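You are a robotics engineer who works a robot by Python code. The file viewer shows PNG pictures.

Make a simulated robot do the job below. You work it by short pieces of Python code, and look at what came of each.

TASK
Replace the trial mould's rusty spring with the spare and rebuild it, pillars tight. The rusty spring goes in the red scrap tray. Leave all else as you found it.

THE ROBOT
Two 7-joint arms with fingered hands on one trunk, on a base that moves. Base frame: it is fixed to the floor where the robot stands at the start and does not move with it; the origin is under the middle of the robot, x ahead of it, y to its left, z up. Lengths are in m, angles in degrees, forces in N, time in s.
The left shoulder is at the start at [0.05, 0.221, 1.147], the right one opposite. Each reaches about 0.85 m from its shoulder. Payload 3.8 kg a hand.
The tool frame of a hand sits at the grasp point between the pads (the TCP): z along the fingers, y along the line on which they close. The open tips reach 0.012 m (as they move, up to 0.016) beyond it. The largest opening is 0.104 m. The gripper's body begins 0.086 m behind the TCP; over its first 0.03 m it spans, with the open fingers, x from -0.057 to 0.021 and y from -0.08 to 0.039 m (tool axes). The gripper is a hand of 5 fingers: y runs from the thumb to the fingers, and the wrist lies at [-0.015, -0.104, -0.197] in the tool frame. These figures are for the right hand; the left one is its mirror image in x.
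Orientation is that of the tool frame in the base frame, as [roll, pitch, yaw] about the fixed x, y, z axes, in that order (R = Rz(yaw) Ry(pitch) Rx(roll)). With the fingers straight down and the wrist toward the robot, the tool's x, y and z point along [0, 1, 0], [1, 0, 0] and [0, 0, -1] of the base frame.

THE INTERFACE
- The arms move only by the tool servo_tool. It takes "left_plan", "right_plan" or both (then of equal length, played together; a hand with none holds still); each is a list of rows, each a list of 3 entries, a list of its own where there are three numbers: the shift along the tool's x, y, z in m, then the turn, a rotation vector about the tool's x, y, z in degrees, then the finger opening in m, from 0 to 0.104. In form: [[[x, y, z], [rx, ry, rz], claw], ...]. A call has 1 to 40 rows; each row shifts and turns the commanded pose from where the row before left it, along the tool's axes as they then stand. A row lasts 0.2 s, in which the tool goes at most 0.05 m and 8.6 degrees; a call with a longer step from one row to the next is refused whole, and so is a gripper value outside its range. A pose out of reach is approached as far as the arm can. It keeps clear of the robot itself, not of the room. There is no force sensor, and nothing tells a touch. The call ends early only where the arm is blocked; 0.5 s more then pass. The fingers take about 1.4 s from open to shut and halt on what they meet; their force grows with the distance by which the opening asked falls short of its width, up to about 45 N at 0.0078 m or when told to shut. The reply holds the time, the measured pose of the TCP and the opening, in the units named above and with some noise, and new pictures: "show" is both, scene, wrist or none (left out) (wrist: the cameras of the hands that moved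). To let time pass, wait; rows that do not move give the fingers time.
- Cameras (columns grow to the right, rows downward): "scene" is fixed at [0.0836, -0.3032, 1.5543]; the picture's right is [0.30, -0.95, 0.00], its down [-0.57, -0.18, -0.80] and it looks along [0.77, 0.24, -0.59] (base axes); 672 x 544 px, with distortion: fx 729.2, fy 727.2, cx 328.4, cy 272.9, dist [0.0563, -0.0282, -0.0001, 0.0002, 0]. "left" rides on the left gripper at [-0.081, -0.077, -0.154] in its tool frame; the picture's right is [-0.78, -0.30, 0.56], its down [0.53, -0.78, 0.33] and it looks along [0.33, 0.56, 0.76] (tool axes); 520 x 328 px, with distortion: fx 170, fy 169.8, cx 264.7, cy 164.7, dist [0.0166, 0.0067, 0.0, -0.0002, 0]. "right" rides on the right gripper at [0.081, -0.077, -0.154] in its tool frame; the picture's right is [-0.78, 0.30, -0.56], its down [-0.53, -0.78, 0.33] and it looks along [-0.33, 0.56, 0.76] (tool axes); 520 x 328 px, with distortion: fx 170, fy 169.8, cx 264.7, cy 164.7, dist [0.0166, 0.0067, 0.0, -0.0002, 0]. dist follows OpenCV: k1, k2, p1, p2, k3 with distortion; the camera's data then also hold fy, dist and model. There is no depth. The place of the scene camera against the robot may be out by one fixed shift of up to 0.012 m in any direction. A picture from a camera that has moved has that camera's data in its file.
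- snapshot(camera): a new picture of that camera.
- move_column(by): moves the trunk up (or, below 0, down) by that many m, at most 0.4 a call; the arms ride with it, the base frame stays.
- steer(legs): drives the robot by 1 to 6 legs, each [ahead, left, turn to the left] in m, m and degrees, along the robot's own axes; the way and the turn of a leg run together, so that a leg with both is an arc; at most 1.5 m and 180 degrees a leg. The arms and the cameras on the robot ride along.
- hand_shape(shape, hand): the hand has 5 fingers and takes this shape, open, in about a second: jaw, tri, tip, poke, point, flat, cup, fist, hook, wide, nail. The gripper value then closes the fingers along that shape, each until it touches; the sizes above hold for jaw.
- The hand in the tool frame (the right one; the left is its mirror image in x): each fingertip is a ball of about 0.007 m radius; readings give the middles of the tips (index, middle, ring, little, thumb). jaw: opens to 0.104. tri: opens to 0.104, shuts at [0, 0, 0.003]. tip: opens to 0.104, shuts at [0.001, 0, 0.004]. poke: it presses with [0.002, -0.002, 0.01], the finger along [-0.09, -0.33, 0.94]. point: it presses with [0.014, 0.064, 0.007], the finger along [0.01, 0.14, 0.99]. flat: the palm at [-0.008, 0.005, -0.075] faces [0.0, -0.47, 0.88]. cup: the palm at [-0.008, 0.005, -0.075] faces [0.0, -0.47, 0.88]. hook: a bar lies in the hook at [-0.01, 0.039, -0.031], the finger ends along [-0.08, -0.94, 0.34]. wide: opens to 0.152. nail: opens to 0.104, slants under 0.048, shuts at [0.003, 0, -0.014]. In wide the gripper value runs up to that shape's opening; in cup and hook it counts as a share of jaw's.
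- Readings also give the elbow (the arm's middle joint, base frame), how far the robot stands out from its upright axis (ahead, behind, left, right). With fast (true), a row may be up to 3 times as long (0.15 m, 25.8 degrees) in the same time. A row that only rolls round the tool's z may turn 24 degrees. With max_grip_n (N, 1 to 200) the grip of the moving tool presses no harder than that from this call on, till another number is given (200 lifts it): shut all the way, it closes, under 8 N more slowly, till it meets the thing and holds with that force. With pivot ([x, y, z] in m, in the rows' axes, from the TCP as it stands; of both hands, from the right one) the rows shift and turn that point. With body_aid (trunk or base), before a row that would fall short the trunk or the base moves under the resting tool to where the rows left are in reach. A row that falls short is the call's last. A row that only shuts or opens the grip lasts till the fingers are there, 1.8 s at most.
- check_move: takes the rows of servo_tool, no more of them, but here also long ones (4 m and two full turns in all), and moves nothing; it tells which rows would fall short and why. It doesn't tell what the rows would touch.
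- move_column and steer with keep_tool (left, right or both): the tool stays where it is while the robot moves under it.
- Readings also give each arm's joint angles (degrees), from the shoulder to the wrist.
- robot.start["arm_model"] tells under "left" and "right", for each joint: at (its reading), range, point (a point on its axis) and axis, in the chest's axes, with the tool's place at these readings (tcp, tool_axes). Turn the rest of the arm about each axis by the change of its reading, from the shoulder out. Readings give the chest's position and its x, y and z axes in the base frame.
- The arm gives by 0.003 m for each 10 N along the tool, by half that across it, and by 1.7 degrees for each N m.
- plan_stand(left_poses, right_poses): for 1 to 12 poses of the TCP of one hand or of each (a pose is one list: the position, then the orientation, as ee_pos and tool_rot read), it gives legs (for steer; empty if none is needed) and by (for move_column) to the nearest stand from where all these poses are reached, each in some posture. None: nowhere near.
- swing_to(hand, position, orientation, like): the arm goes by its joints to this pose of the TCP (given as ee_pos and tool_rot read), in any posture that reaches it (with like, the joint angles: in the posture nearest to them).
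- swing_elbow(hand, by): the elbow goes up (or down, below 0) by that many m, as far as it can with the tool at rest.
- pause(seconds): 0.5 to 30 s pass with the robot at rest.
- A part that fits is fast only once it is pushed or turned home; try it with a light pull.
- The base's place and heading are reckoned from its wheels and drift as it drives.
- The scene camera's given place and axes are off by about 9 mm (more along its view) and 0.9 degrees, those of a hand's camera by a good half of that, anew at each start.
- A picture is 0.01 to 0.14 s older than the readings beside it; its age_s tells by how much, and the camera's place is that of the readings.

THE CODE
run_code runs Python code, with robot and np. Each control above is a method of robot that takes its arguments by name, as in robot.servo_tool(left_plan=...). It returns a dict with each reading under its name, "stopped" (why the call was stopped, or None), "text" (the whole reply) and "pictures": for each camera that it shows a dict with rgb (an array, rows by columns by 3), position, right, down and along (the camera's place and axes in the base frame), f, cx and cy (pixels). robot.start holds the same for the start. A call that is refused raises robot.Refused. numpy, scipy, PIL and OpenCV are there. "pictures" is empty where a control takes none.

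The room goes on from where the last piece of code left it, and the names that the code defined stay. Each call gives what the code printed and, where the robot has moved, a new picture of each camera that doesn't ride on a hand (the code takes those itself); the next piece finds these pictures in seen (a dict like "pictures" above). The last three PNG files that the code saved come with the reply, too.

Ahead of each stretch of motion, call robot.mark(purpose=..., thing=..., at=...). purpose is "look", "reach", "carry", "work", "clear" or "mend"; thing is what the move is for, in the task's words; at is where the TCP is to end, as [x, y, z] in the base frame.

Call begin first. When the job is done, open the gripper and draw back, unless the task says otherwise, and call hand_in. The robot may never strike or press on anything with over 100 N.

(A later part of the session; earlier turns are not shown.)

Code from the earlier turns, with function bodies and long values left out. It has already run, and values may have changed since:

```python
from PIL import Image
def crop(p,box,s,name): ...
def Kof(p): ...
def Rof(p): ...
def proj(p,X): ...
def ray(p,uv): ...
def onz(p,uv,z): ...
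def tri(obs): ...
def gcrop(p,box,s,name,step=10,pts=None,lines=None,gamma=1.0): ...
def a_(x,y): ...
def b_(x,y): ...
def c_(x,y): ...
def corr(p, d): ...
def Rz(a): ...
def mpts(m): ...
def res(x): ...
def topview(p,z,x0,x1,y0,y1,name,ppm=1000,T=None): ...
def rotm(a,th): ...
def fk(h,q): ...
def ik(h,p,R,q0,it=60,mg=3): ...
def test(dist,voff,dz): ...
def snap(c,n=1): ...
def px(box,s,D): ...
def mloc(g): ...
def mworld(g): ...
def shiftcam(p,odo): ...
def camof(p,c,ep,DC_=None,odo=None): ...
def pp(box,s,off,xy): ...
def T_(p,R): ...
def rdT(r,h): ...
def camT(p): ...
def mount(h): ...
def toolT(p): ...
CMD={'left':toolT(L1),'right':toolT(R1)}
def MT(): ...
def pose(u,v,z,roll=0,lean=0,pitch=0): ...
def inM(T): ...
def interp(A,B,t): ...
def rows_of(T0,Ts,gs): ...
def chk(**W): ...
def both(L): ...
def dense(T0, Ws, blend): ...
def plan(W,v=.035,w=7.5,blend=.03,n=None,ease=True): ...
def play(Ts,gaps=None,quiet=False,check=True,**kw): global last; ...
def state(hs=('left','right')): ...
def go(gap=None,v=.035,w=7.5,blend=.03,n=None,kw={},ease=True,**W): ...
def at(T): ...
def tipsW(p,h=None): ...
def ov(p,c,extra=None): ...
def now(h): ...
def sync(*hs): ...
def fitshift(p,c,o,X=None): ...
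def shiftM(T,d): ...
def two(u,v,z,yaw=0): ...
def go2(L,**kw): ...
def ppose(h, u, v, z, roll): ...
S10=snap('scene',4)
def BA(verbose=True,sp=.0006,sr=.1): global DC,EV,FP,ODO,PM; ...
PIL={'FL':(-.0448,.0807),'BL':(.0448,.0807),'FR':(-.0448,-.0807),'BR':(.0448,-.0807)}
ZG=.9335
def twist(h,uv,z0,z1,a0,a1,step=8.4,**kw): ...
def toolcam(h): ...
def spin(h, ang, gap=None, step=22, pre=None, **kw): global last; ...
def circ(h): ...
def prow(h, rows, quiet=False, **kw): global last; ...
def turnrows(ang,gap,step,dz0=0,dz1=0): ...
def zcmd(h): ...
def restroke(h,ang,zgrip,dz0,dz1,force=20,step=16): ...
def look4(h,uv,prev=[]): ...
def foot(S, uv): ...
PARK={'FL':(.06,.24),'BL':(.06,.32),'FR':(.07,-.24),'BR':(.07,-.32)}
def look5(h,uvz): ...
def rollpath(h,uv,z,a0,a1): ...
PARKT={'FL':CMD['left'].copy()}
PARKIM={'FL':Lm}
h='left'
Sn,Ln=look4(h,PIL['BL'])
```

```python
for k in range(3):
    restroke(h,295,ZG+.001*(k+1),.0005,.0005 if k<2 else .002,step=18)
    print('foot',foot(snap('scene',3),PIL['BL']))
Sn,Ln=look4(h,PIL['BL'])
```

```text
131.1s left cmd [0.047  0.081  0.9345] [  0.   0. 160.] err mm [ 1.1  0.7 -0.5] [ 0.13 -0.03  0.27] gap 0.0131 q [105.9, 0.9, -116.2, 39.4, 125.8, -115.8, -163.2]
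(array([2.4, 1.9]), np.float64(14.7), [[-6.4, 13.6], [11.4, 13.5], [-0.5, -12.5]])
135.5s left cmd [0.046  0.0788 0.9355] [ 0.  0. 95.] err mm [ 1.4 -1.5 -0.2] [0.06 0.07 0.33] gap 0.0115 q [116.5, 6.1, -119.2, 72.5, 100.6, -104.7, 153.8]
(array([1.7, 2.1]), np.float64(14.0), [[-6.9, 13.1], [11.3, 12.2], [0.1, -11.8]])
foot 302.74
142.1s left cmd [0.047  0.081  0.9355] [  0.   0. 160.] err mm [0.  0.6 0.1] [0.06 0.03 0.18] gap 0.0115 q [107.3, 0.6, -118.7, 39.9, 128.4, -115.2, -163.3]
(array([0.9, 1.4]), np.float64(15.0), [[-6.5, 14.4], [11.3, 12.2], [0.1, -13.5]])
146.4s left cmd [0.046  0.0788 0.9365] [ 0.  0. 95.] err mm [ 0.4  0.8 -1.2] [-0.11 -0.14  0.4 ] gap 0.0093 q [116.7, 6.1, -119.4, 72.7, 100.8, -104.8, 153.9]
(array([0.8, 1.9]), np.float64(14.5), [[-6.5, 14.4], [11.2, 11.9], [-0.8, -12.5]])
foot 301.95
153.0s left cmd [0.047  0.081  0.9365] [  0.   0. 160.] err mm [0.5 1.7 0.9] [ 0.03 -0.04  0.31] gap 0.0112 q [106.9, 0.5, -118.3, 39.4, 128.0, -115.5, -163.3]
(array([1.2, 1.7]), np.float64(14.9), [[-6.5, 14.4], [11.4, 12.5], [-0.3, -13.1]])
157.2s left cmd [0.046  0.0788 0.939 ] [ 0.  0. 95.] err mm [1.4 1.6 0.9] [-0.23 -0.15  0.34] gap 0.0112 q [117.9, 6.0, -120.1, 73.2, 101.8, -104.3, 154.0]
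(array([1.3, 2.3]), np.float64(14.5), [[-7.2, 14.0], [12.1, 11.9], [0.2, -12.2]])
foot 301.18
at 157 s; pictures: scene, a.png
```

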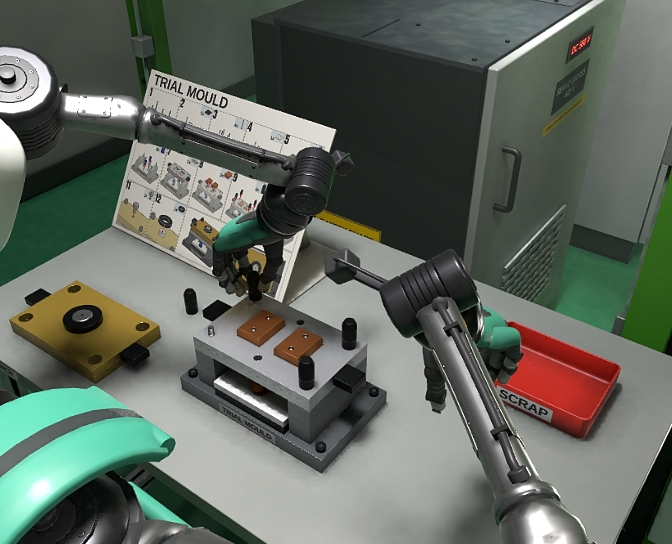

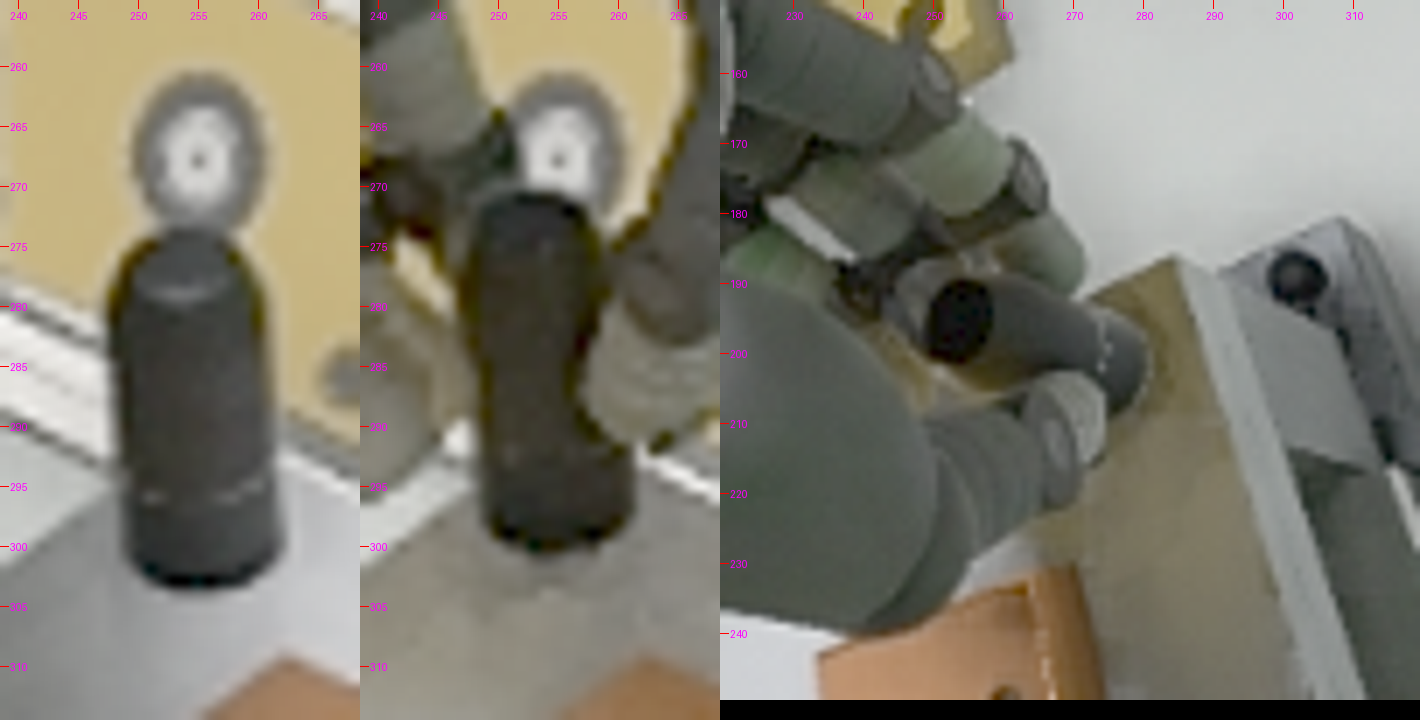

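```python
prow(h,[(.002,0,0),(.003,0,0)]); print(circ(h))
Sn,Ln=look4(h,PIL['BL']); print(foot(Sn,PIL['BL']))
```

```text
158.0s left cmd [0.046  0.0788 0.944 ] [ 0.  0. 95.] err mm [ 0.7  1.4 -0.9] [-0.01 -0.    0.15] gap 0.0115 q [118.2, 6.1, -119.8, 73.1, 101.9, -104.7, 153.5]
(array([1.8, 1.3]), np.float64(14.7), [[-6.2, 13.7], [11.4, 12.5], [-1.1, -13.1]])
298.23
at 158 s; pictures: scene, a.png
```

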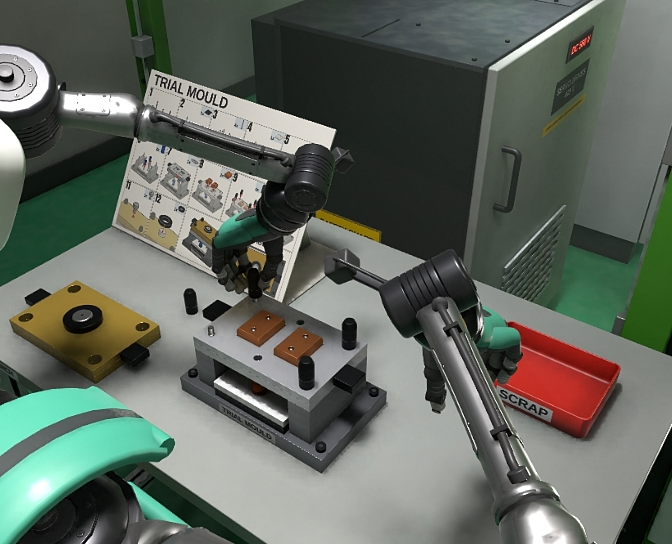

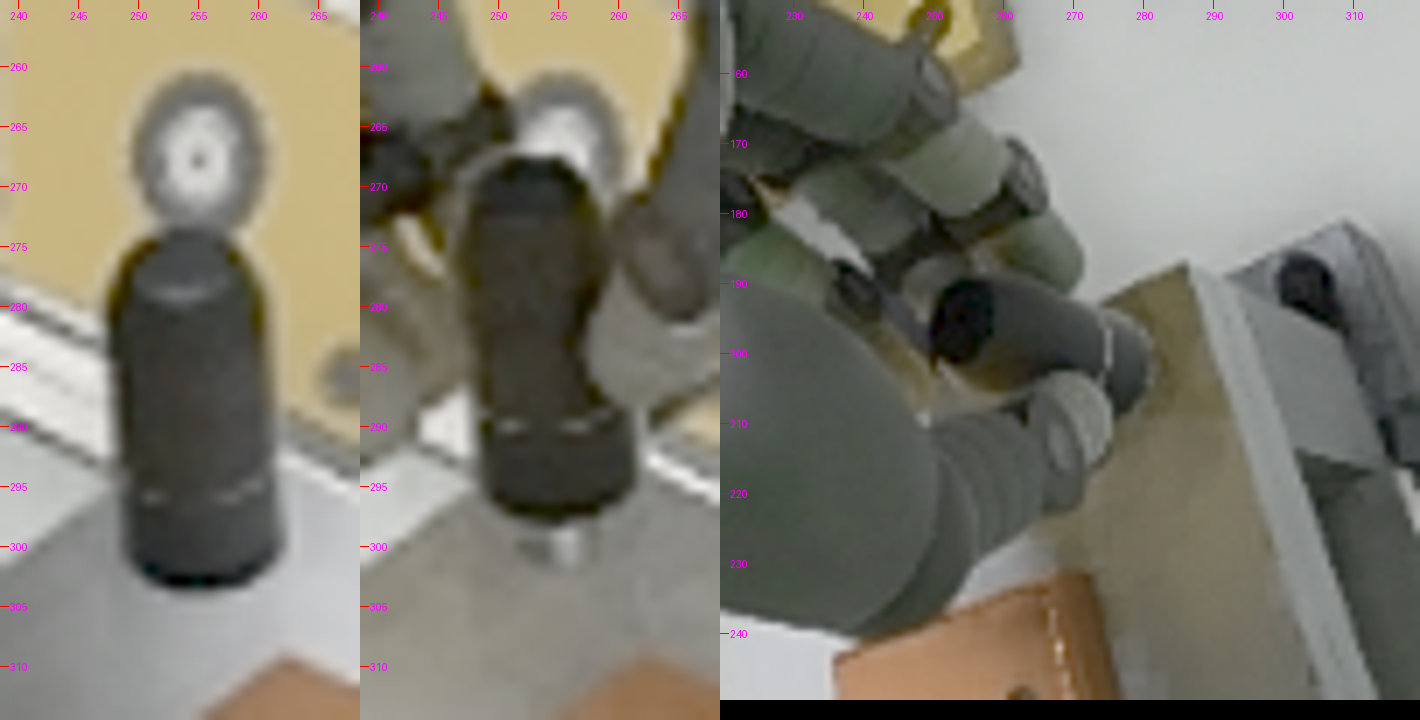

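```python
robot.mark(purpose='carry',thing='back left pillar, to the bench',at=at(pose(*PARK['BL'],.827)))
go(left=[ppose(h,*PIL['BL'],.968,95),ppose(h,.05,.16,.985,60),ppose(h,*PARK['BL'],.95,-10),ppose(h,*PARK['BL'],.838,-20)],v=.03,w=8.2,blend=.03)
go(left=ppose(h,*PARK['BL'],.827,-20),v=.004); print(circ(h))
Sl,Ll=look5(h,(*PARK['BL'],.82)); Image.open('a.png').save('b.png')
prow(h,[(0,0,.036)])
Sm,Lm=look5(h,(*PARK['BL'],.82)); PARKT['BL']=CMD[h].copy(); PARKIM['BL']=Lm
for a in(-85,-95,-105):
    print(a); chk(right=[ppose('right',*PIL['FR'],.98,a*.6)]+rollpath('right',PIL['FR'],ZG,a,a+300))
```

```text
162.0s left cmd [0.0578 0.3197 0.838 ] [  0.   0. -20.] err mm [-0.4 -0.4 -0.9] [-0.02  0.15  0.49] gap 0.0113 q [114.0, 72.0, -126.8, 102.6, 78.6, -31.9, 18.1]
163.1s left cmd [0.0578 0.3197 0.827 ] [  0.   0. -20.] err mm [-1.1 -0.9 -1.4] [-0.1   0.12  0.51] gap 0.0112 q [110.7, 72.1, -124.4, 102.2, 77.0, -31.3, 18.7]
(array([1.8, 2. ]), np.float64(14.2), [[-6.2, 13.7], [11.4, 12.5], [-0.9, -12.0]])
164.6s left cmd [0.0578 0.3197 0.827 ] [  0.   0. -20.] err mm [-1.2 -0.9 -1. ] [-0.06  0.1   0.51] gap 0.036 q [110.8, 72.1, -124.4, 102.2, 77.0, -31.3, 18.7]
-85
every row is in reach
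right fingertips at the last pose, as now bent (base frame): [[0.652, -0.092, 0.93], [0.647, -0.076, 0.93], [0.642, -0.061, 0.933], [0.635, -0.046, 0.946], [0.705, -0.07, 0.931]]
-95
every row is in reach
right fingertips at the last pose, as now bent (base frame): [[0.65, -0.088, 0.93], [0.648, -0.071, 0.93], [0.645, -0.055, 0.933], [0.641, -0.04, 0.946], [0.706, -0.075, 0.931]]
-105
every row is in reach
right fingertips at the last pose, as now bent (base frame): [[0.649, -0.083, 0.93], [0.65, -0.066, 0.93], [0.65, -0.05, 0.933], [0.649, -0.034, 0.946], [0.706, -0.08, 0.931]]
at 165 s; pictures: scene, b.png, a.png
```

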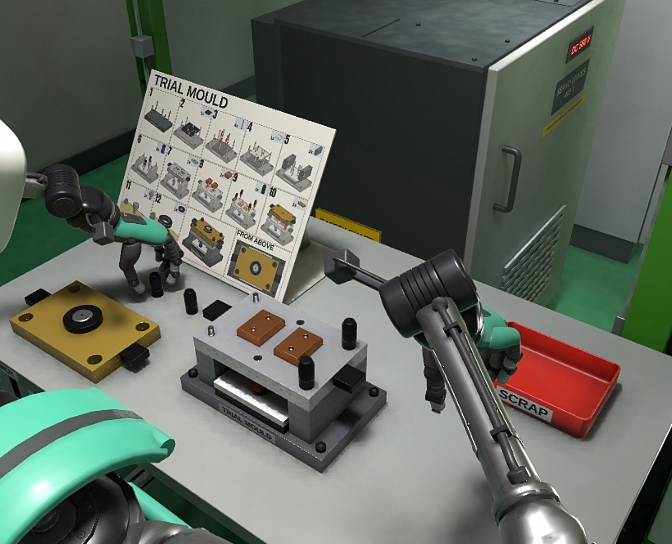

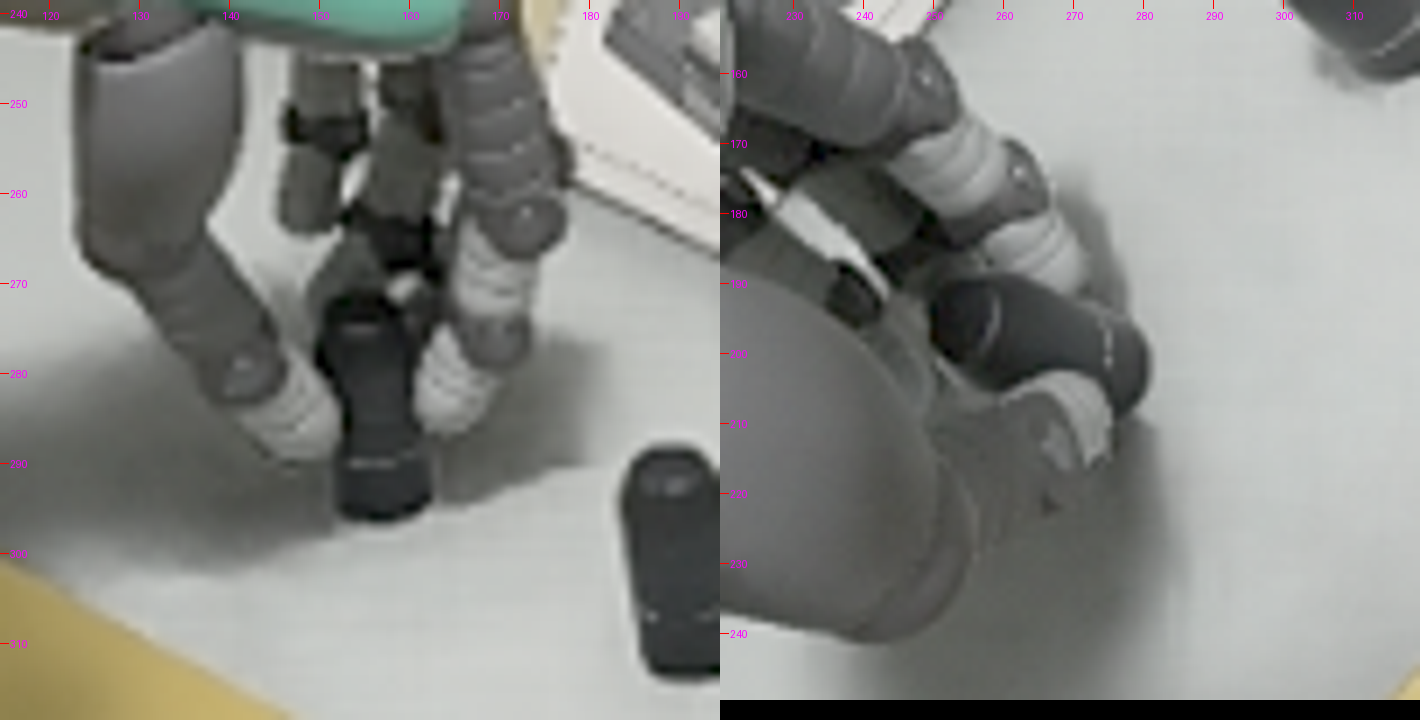

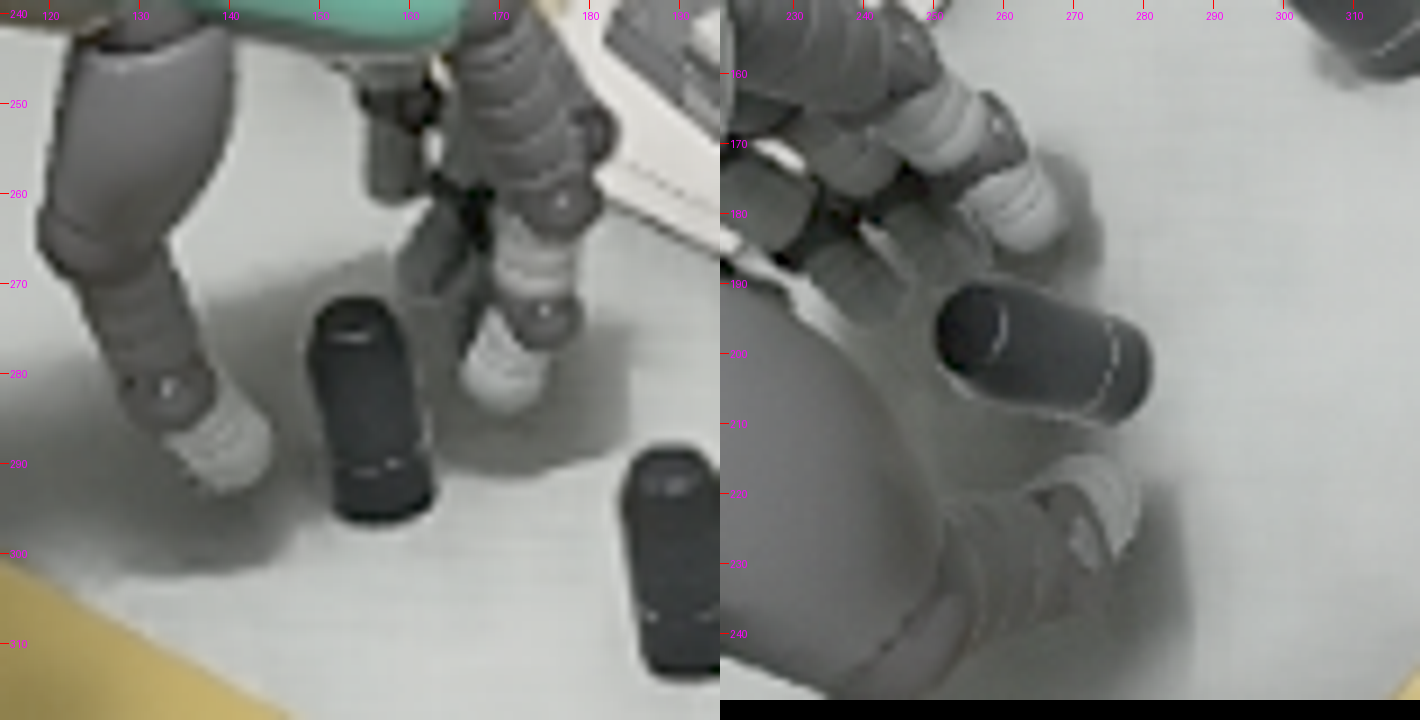

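```python
h='right'
robot.mark(purpose='reach',thing='front right pillar',at=at(pose(*PIL['FR'],ZG)))
go(left=[ppose('left',*PARK['BL'],.89,-20),pose(.03,.29,.96,-10),pose(0,.24,.985)],right=[ppose(h,-.03,-.2,.995,-30),ppose(h,-.0448,-.10,.99,-80),ppose(h,*PIL['FR'],.968,-95)],gap=.036,v=.03,w=8.2)
S11=snap('scene',4); R11=snap('right',5); L11=snap('left',3)
gcrop(R11,(150,90,350,290),6.5,'a.png',gamma=.55,pts=ov(R11,'R'))
Image.fromarray(L11['rgb']).resize((1300,820),Image.LANCZOS).save('l.png')
```

```text
168.2s left cmd [0.    0.24  0.985] [ 0.  0. -0.] err mm [-1.   0.9 -0.3] [-0.24 -0.27  0.35] gap 0.0359 q [124.2, 74.8, -110.4, 127.8, 66.9, -68.1, 59.1]
168.2s right cmd [-0.0436 -0.0788  0.968 ] [  0.   0. -95.] err mm [ 0.7 -0.5  1.6] [-0.17 -0.01  0.3 ] gap 0.0352 q [123.1, 14.6, -113.0, 96.5, 105.1, -108.7, 167.2]
at 168 s; pictures: scene, a.png, l.png
```

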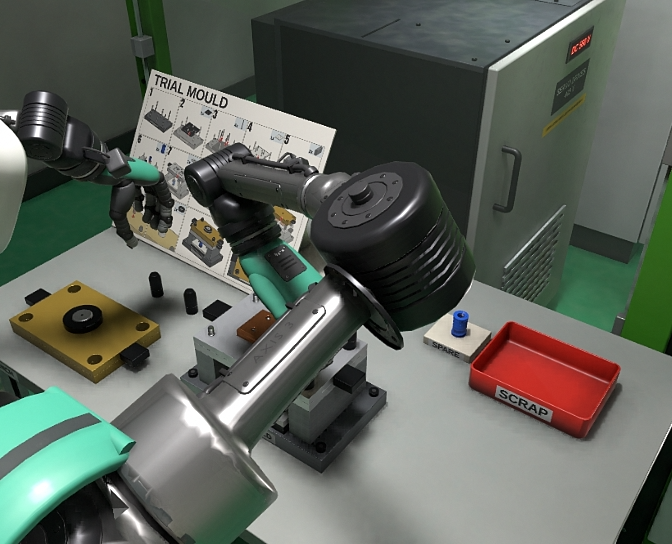

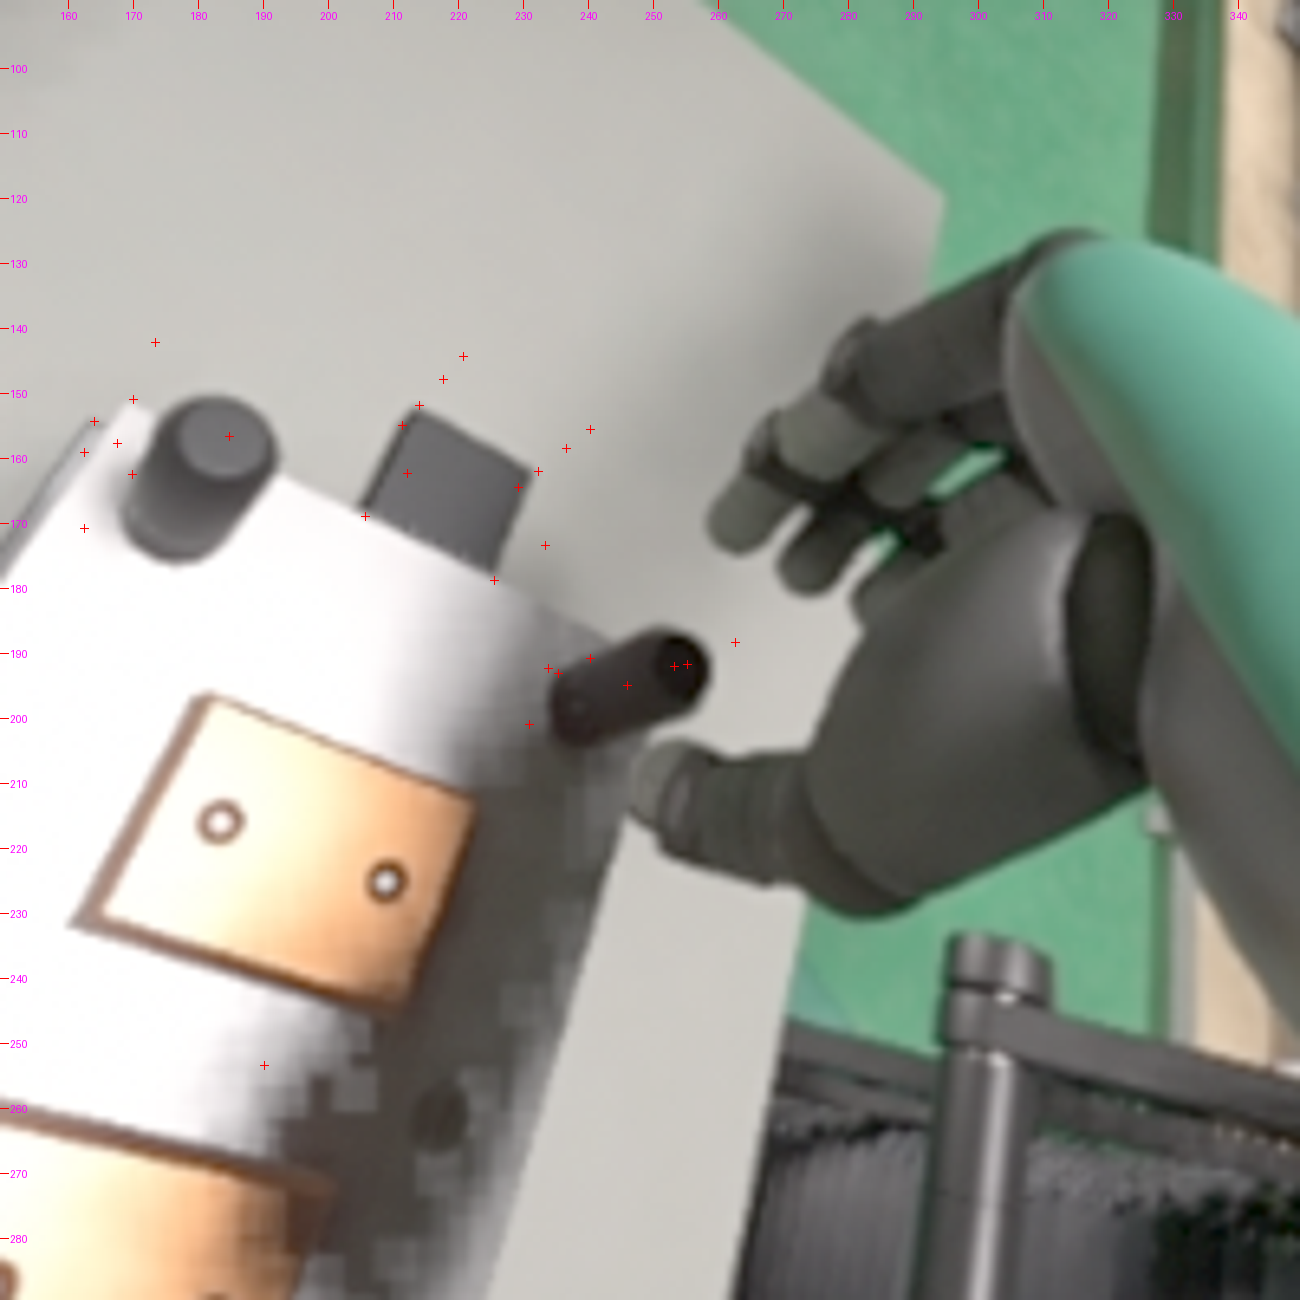

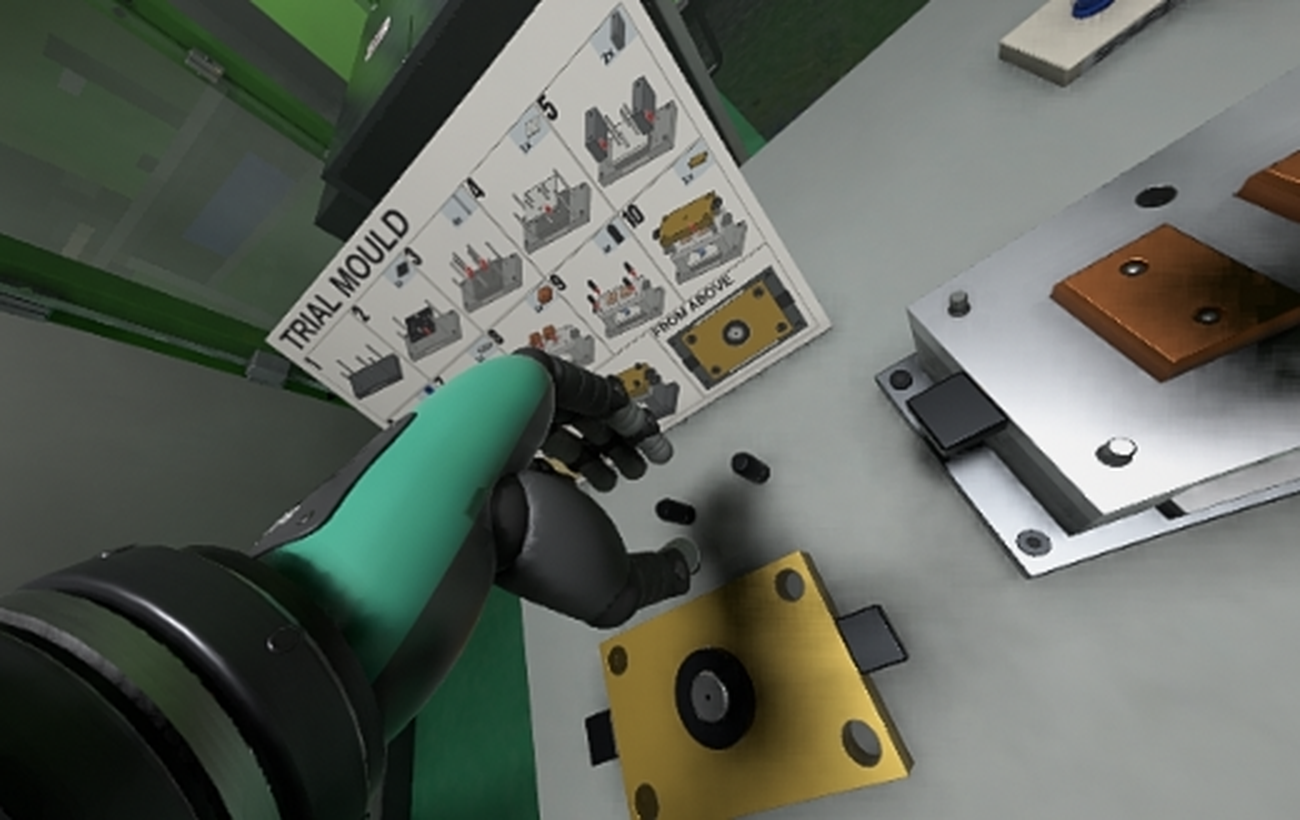

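```python
go(right=ppose(h,*PIL['FR'],ZG,-95),v=.015)
robot.mark(purpose='work',thing='front right pillar (unscrew)',at=at(pose(*PIL['FR'],ZG)))
prow(h,[(0,0,0)],max_grip_n=24); print(circ(h))
Sn,Ln=look4(h,PIL['FR'])
```

```text
169.4s right cmd [-0.0436 -0.0788  0.9335] [  0.   0. -95.] err mm [ 0.9 -1.   0.2] [-0.15 -0.18  0.34] gap 0.0352 q [122.1, 12.3, -118.4, 96.4, 105.1, -102.8, 168.1]
170.7s right cmd [-0.0436 -0.0788  0.9335] [  0.   0. -95.] err mm [-0.6 -0.2  0.5] [-0.17 -0.1   0.32] gap 0.0108 q [122.0, 12.2, -118.3, 96.4, 105.1, -102.7, 168.1]
(array([-1.5,  1.6]), np.float64(15.3), [[6.1, 14.9], [-10.7, 13.9], [-0.1, -13.6]])
at 171 s; pictures: scene, a.png
```

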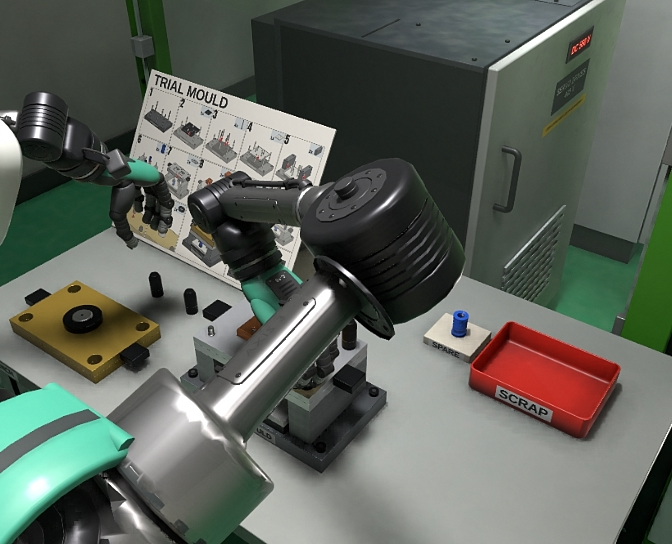

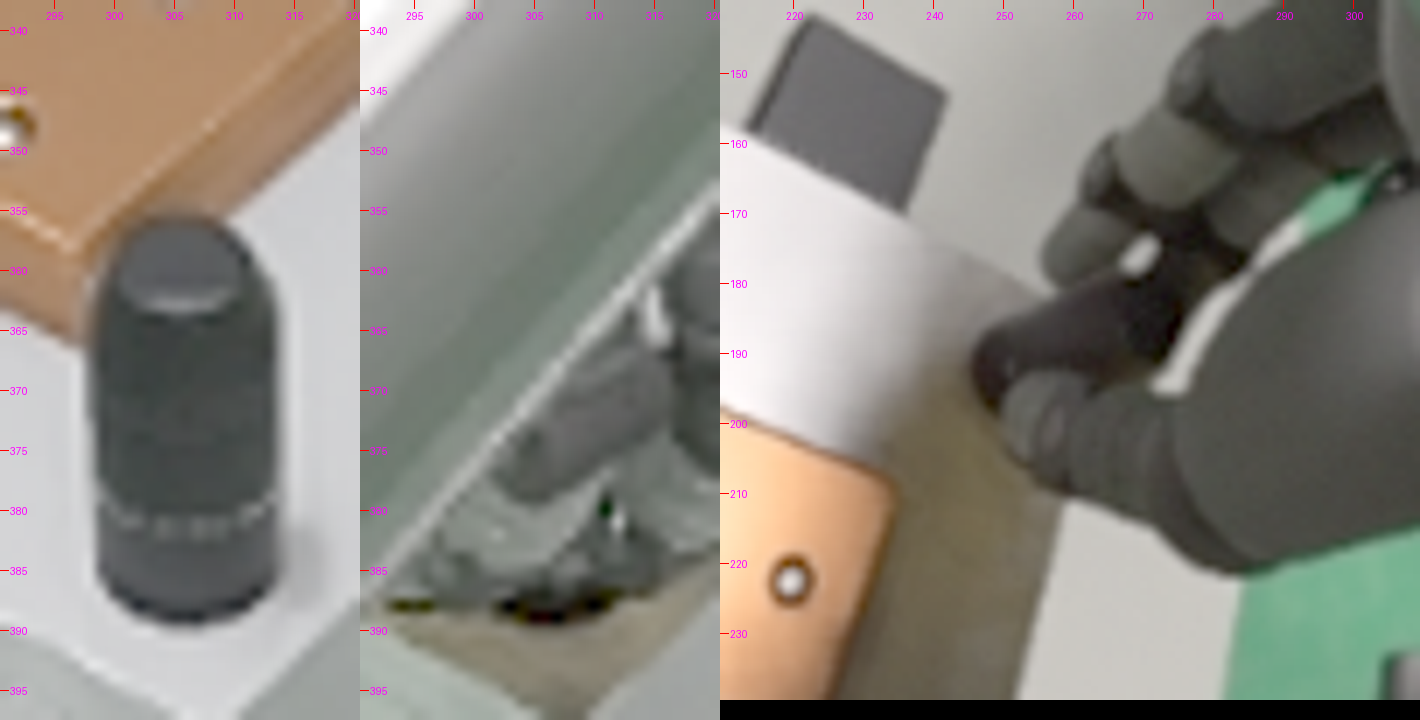

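```python
prow(h,[(0,4,0)]+[(0,8,0)]*4+turnrows(264,0,15,.0005,.0005)); print(circ(h))
Sn,Ln=look4(h,PIL['FR']); print(foot(S10,PIL['FR']),foot(Sn,PIL['FR']))
```

```text
176.0s right cmd [-0.0426 -0.0808  0.9345] [   0.    0. -155.] err mm [1.3 0.1 1.9] [-0.36 -0.25  0.08] gap 0.0095 q [107.0, 16.9, -105.7, 76.7, 121.7, -111.0, -146.5]
(array([-2. ,  2.6]), np.float64(14.3), [[7.0, 13.6], [-10.7, 13.9], [1.7, -11.2]])
389.85 379.69
at 176 s; pictures: scene, a.png
```

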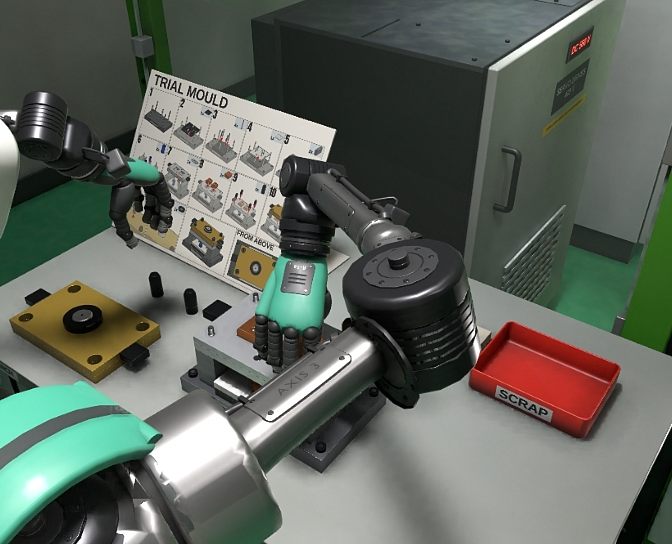

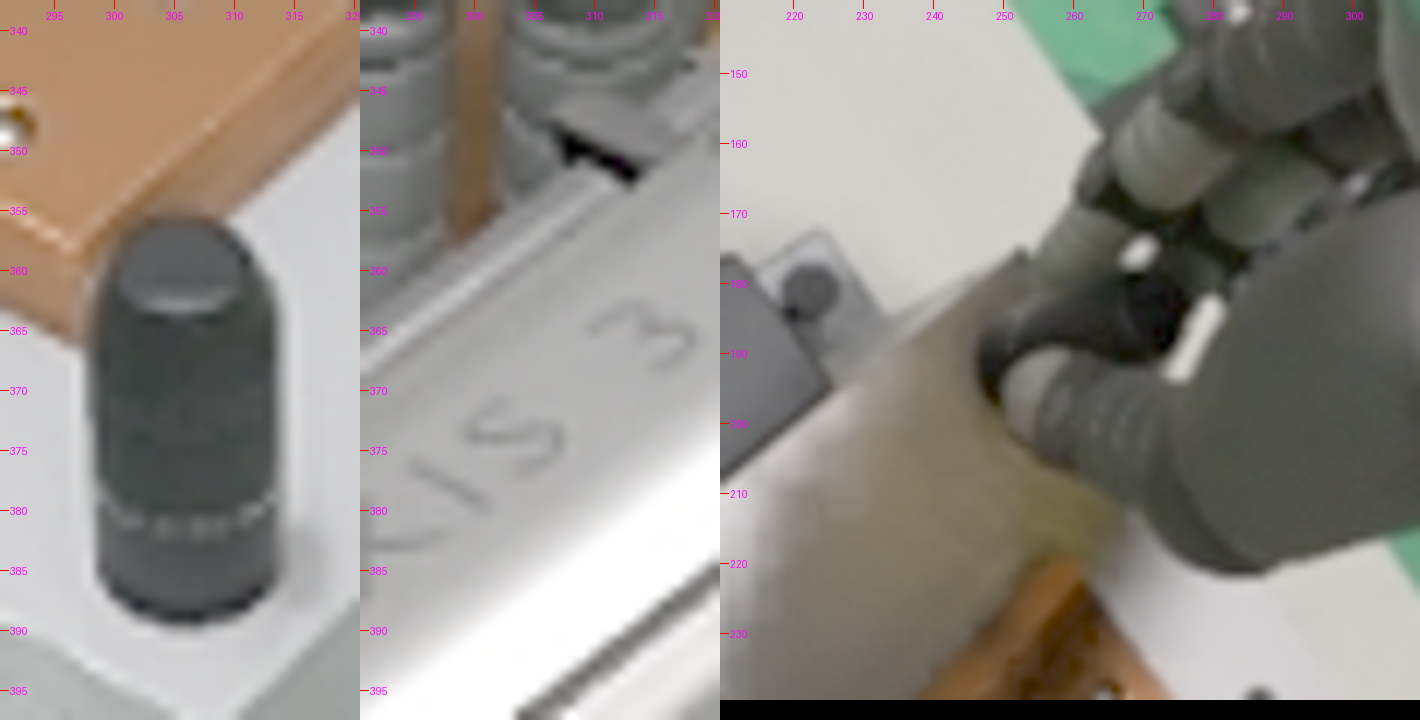

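```python
def back(h,ang,zgrip,force=20):
    prow(h,[(0,0,.036)]+turnrows(-ang,.036,22,dz0=zgrip-zcmd(h))+[(0,0,0)],max_grip_n=force); print(circ(h))
Sn0=None
back(h,300,ZG+.001)
Sn,Ln=look4(h,PIL['FR']); print(foot(S10,PIL['FR']),foot(Sn,PIL['FR']))
```

```text
182.5s right cmd [-0.0436 -0.0788  0.9345] [  0.   0. -95.] err mm [ 1.1  1.3 -0.9] [-0.06 -0.03  0.27] gap 0.014 q [120.2, 12.8, -116.5, 96.0, 103.5, -104.2, 168.6]
(array([-3.5,  2.8]), np.float64(14.3), [[5.2, 14.1], [-11.3, 14.8], [0.4, -10.9]])
389.85 389.5
at 183 s; pictures: scene, a.png
```

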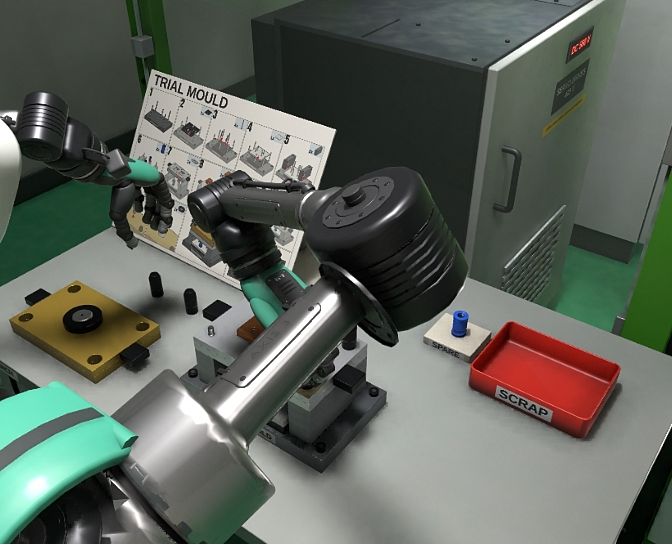

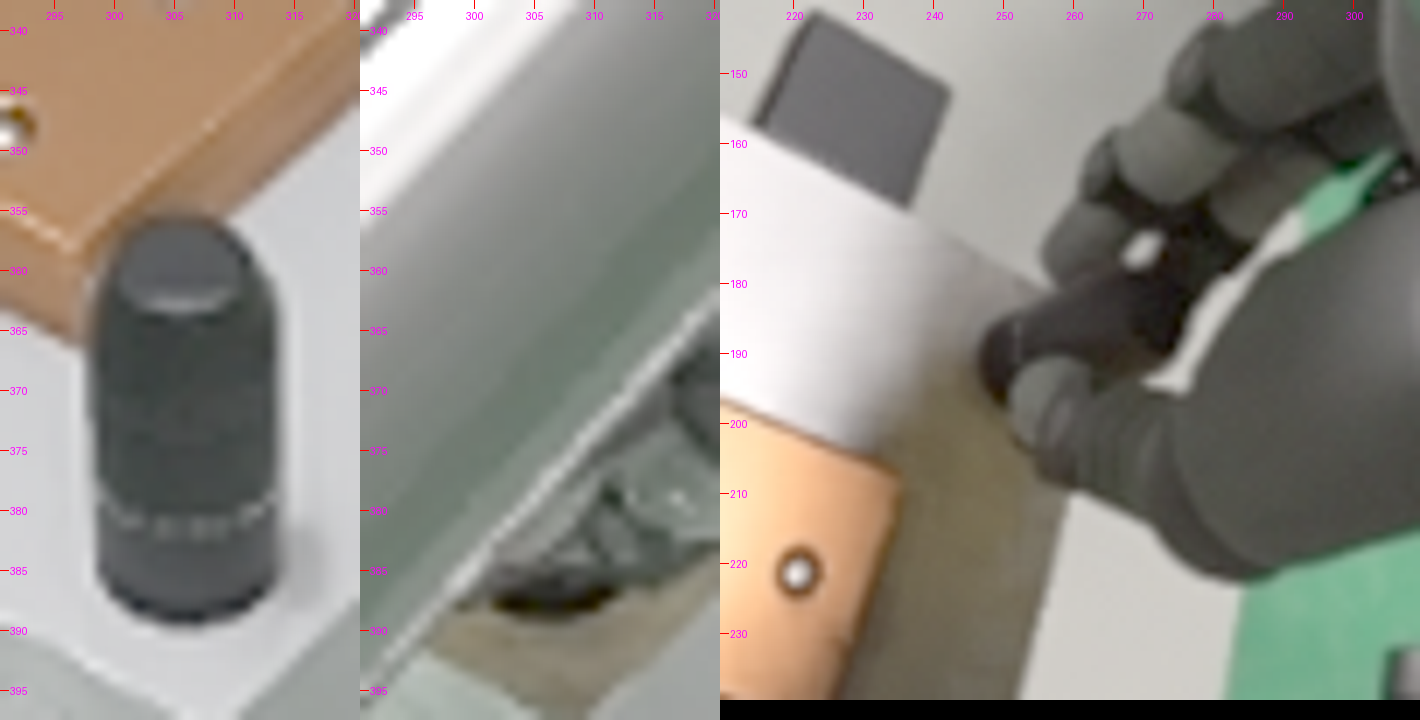

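```python
for k in range(2,6):
    if k>2:
        back(h,300,ZG+.001*(k-1)); print('foot',foot(snap('scene',3),PIL['FR']))
    prow(h,turnrows(300,0,18,.0005,.0005 if k<5 else .002)); print(circ(h))
Ra=snap(h,2)
prow(h,[(.002,0,0),(.003,0,0)]); print(circ(h))
Rb=snap(h,2)
def pair(A,B,name='a.png',box=None,s=7):
    box=box or ((220,150,320,250) if A['cam']=='left' else (210,140,310,240))
    a=gcrop(A,box,s,None,gamma=.5); im=Image.new('RGB',(a.width*2+10,a.height)); im.paste(a,(0,0)); im.paste(gcrop(B,box,s,None,gamma=.5),(a.width+10,0)); im.save(name)
pair(Ra,Rb)
```

```text
186.7s right cmd [-0.0426 -0.0808  0.9355] [   0.    0. -155.] err mm [ 1.6 -1.2  0. ] [0.08 0.01 0.25] gap 0.0124 q [106.9, 17.4, -104.5, 77.3, 120.8, -111.7, -145.8]
(array([-3.8,  3.5]), np.float64(13.9), [[5.2, 14.1], [-11.4, 15.1], [-0.4, -9.9]])
193.4s right cmd [-0.0436 -0.0788  0.9355] [  0.   0. -95.] err mm [-0.1  0.7  0.1] [-0.05  0.32  0.07] gap 0.015 q [122.7, 12.2, -118.4, 96.5, 105.8, -102.5, 168.3]
(array([-1.2,  4.1]), np.float64(15.6), [[6.4, 17.7], [-11.8, 15.5], [0.6, -11.4]])
foot 388.56
197.5s right cmd [-0.0426 -0.0808  0.9365] [   0.    0. -155.] err mm [ 0.9  0.5 -1.2] [-0.08  0.19 -0.07] gap 0.0135 q [107.3, 17.2, -105.3, 77.3, 121.6, -111.0, -145.8]
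(array([-1.6,  3.4]), np.float64(14.5), [[6.0, 15.8], [-11.4, 14.1], [1.1, -10.8]])
204.4s right cmd [-0.0436 -0.0788  0.9365] [  0.   0. -95.] err mm [ 1.  -0.2  1.3] [-0.03 -0.04  0.1 ] gap 0.0135 q [121.2, 12.9, -116.8, 96.3, 104.3, -104.1, 168.5]
(array([-0.8,  2.8]), np.float64(14.9), [[7.9, 14.9], [-11.4, 13.3], [0.6, -12.0]])
foot 387.86
208.7s right cmd [-0.0426 -0.0808  0.9375] [   0.    0. -155.] err mm [ 1.1 -0.4  1.6] [-0.09 -0.04  0.02] gap 0.0141 q [106.4, 17.3, -104.2, 77.0, 120.8, -111.8, -145.6]
(array([-1.5,  3.4]), np.float64(14.8), [[7.9, 14.9], [-11.5, 14.3], [0.3, -11.3]])
215.2s right cmd [-0.0436 -0.0788  0.9375] [  0.   0. -95.] err mm [1.8 0.6 0.3] [ 0.1   0.08 -0.08] gap 0.0122 q [122.5, 12.4, -117.9, 96.3, 105.4, -103.2, 168.2]
(array([-2.8,  2.3]), np.float64(14.7), [[5.7, 14.2], [-10.7, 14.6], [0.1, -12.1]])
foot 387.53
219.3s right cmd [-0.0426 -0.0808  0.94  ] [   0.    0. -155.] err mm [ 0.5 -1.5 -0.7] [0.02 0.11 0.38] gap 0.0119 q [107.0, 17.5, -104.6, 77.5, 121.1, -111.7, -145.8]
(array([-3.5,  3. ]), np.float64(14.5), [[7.1, 12.9], [-10.6, 15.6], [-1.8, -11.4]])
220.2s right cmd [-0.0426 -0.0808  0.945 ] [   0.    0. -155.] err mm [-0.3 -0.6  0.8] [ 0.05 -0.01  0.01] gap 0.012 q [108.5, 17.1, -105.6, 77.2, 122.8, -111.6, -145.8]
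(array([-3.5,  3. ]), np.float64(14.5), [[7.1, 12.9], [-10.6, 15.6], [-1.8, -11.4]])
at 220 s; pictures: scene, a.png
```

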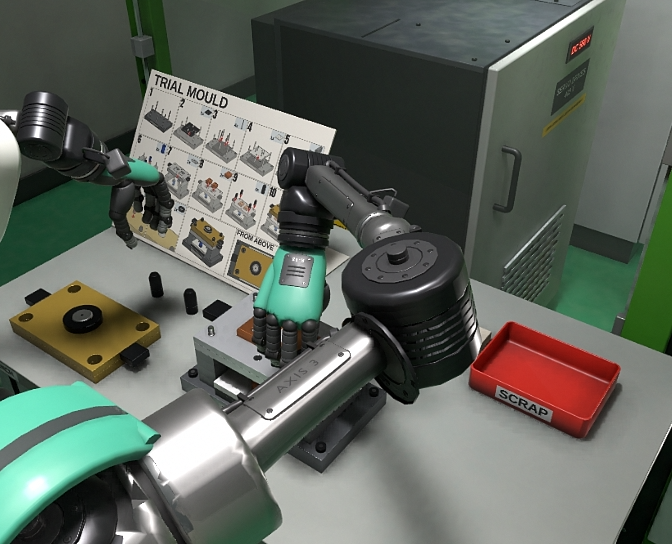

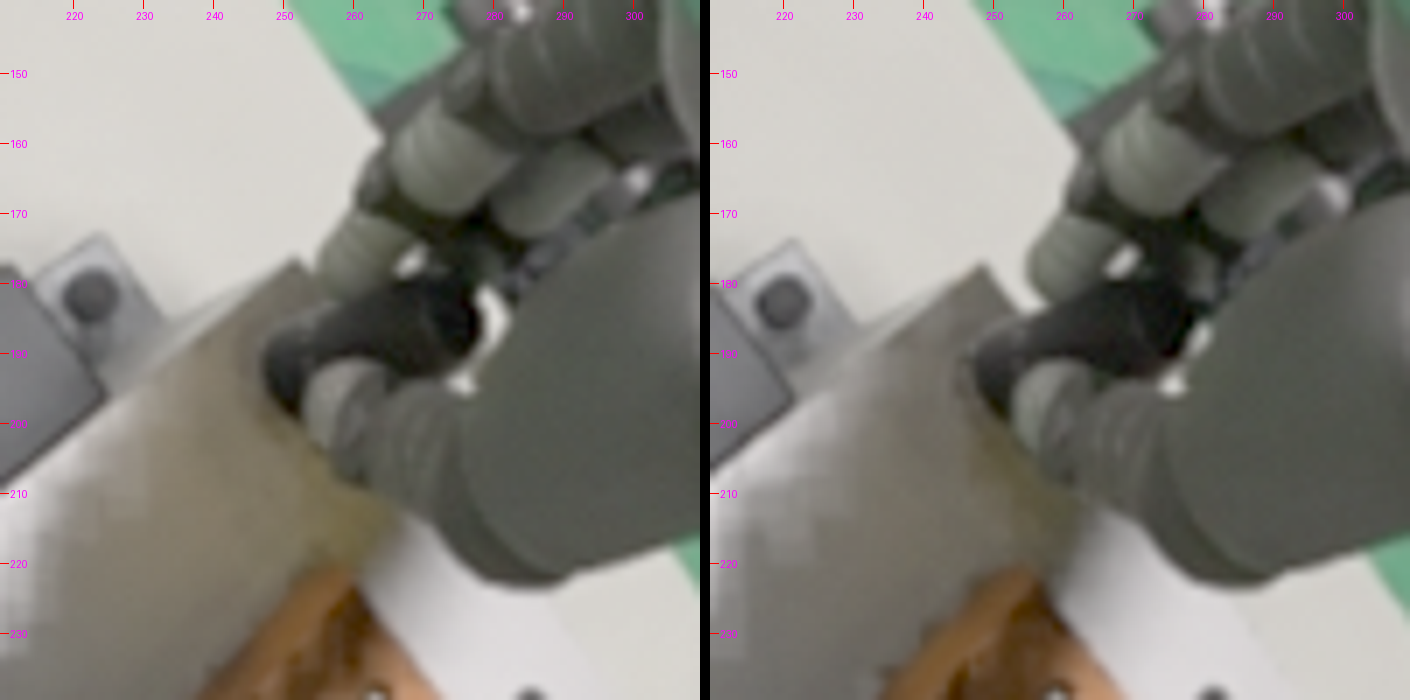

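```python
robot.mark(purpose='carry',thing='front right pillar, to the bench',at=at(pose(*PARK['FR'],.8265)))
go(right=[ppose(h,*PIL['FR'],.972,205),ppose(h,-.02,-.16,.985,130),ppose(h,*PARK['FR'],.95,45),ppose(h,*PARK['FR'],.838,20)],v=.03,w=8.2,blend=.03)
go(right=ppose(h,*PARK['FR'],.8268,20),v=.004); print(circ(h))
Sl,Ll=look5(h,(*PARK['FR'],.82)); Image.open('a.png').save('b.png')
prow(h,[(0,0,.036)])
Sm,Lm=look5(h,(*PARK['FR'],.82)); PARKT['FR']=CMD[h].copy(); PARKIM['FR']=Lm
for a in(-95,-100,-105):
    print(a); chk(right=[ppose(h,*PARK['FR'],.97,10),ppose('right',*PIL['BR'],.98,a)]+rollpath('right',PIL['BR'],ZG,a,a+300))
```

```text
225.7s right cmd [ 0.0678 -0.2397  0.838 ] [ 0.  0. 20.] err mm [ 0.9 -0.7 -0.3] [ 0.33  0.05 -0.3 ] gap 0.0112 q [109.4, 60.6, -122.2, 102.9, 69.1, -33.5, 34.6]
226.7s right cmd [ 0.0678 -0.2397  0.8268] [ 0.  0. 20.] err mm [2.2 0.6 1.5] [ 0.3   0.04 -0.06] gap 0.0118 q [108.0, 60.0, -122.2, 102.0, 68.0, -32.5, 35.2]
(array([-4.5,  2. ]), np.float64(14.7), [[6.5, 11.7], [-11.3, 15.0], [-0.2, -12.1]])
228.1s right cmd [ 0.0678 -0.2397  0.8268] [ 0.  0. 20.] err mm [2.4 0.6 1. ] [ 0.29  0.01 -0.08] gap 0.037 q [107.9, 59.9, -122.2, 101.9, 67.9, -32.4, 35.3]
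-95
every row is in reach
right fingertips at the last pose, as now bent (base frame): [[0.739, -0.116, 0.93], [0.737, -0.099, 0.93], [0.735, -0.082, 0.933], [0.731, -0.067, 0.946], [0.788, -0.104, 0.931]]
-100
every row is in reach
right fingertips at the last pose, as now bent (base frame): [[0.738, -0.114, 0.93], [0.737, -0.097, 0.93], [0.737, -0.08, 0.933], [0.734, -0.065, 0.946], [0.789, -0.106, 0.931]]
-105
every row is in reach
right fingertips at the last pose, as now bent (base frame): [[0.737, -0.112, 0.93], [0.738, -0.095, 0.93], [0.739, -0.078, 0.933], [0.738, -0.063, 0.946], [0.788, -0.108, 0.931]]
at 228 s; pictures: scene, b.png, a.png
```

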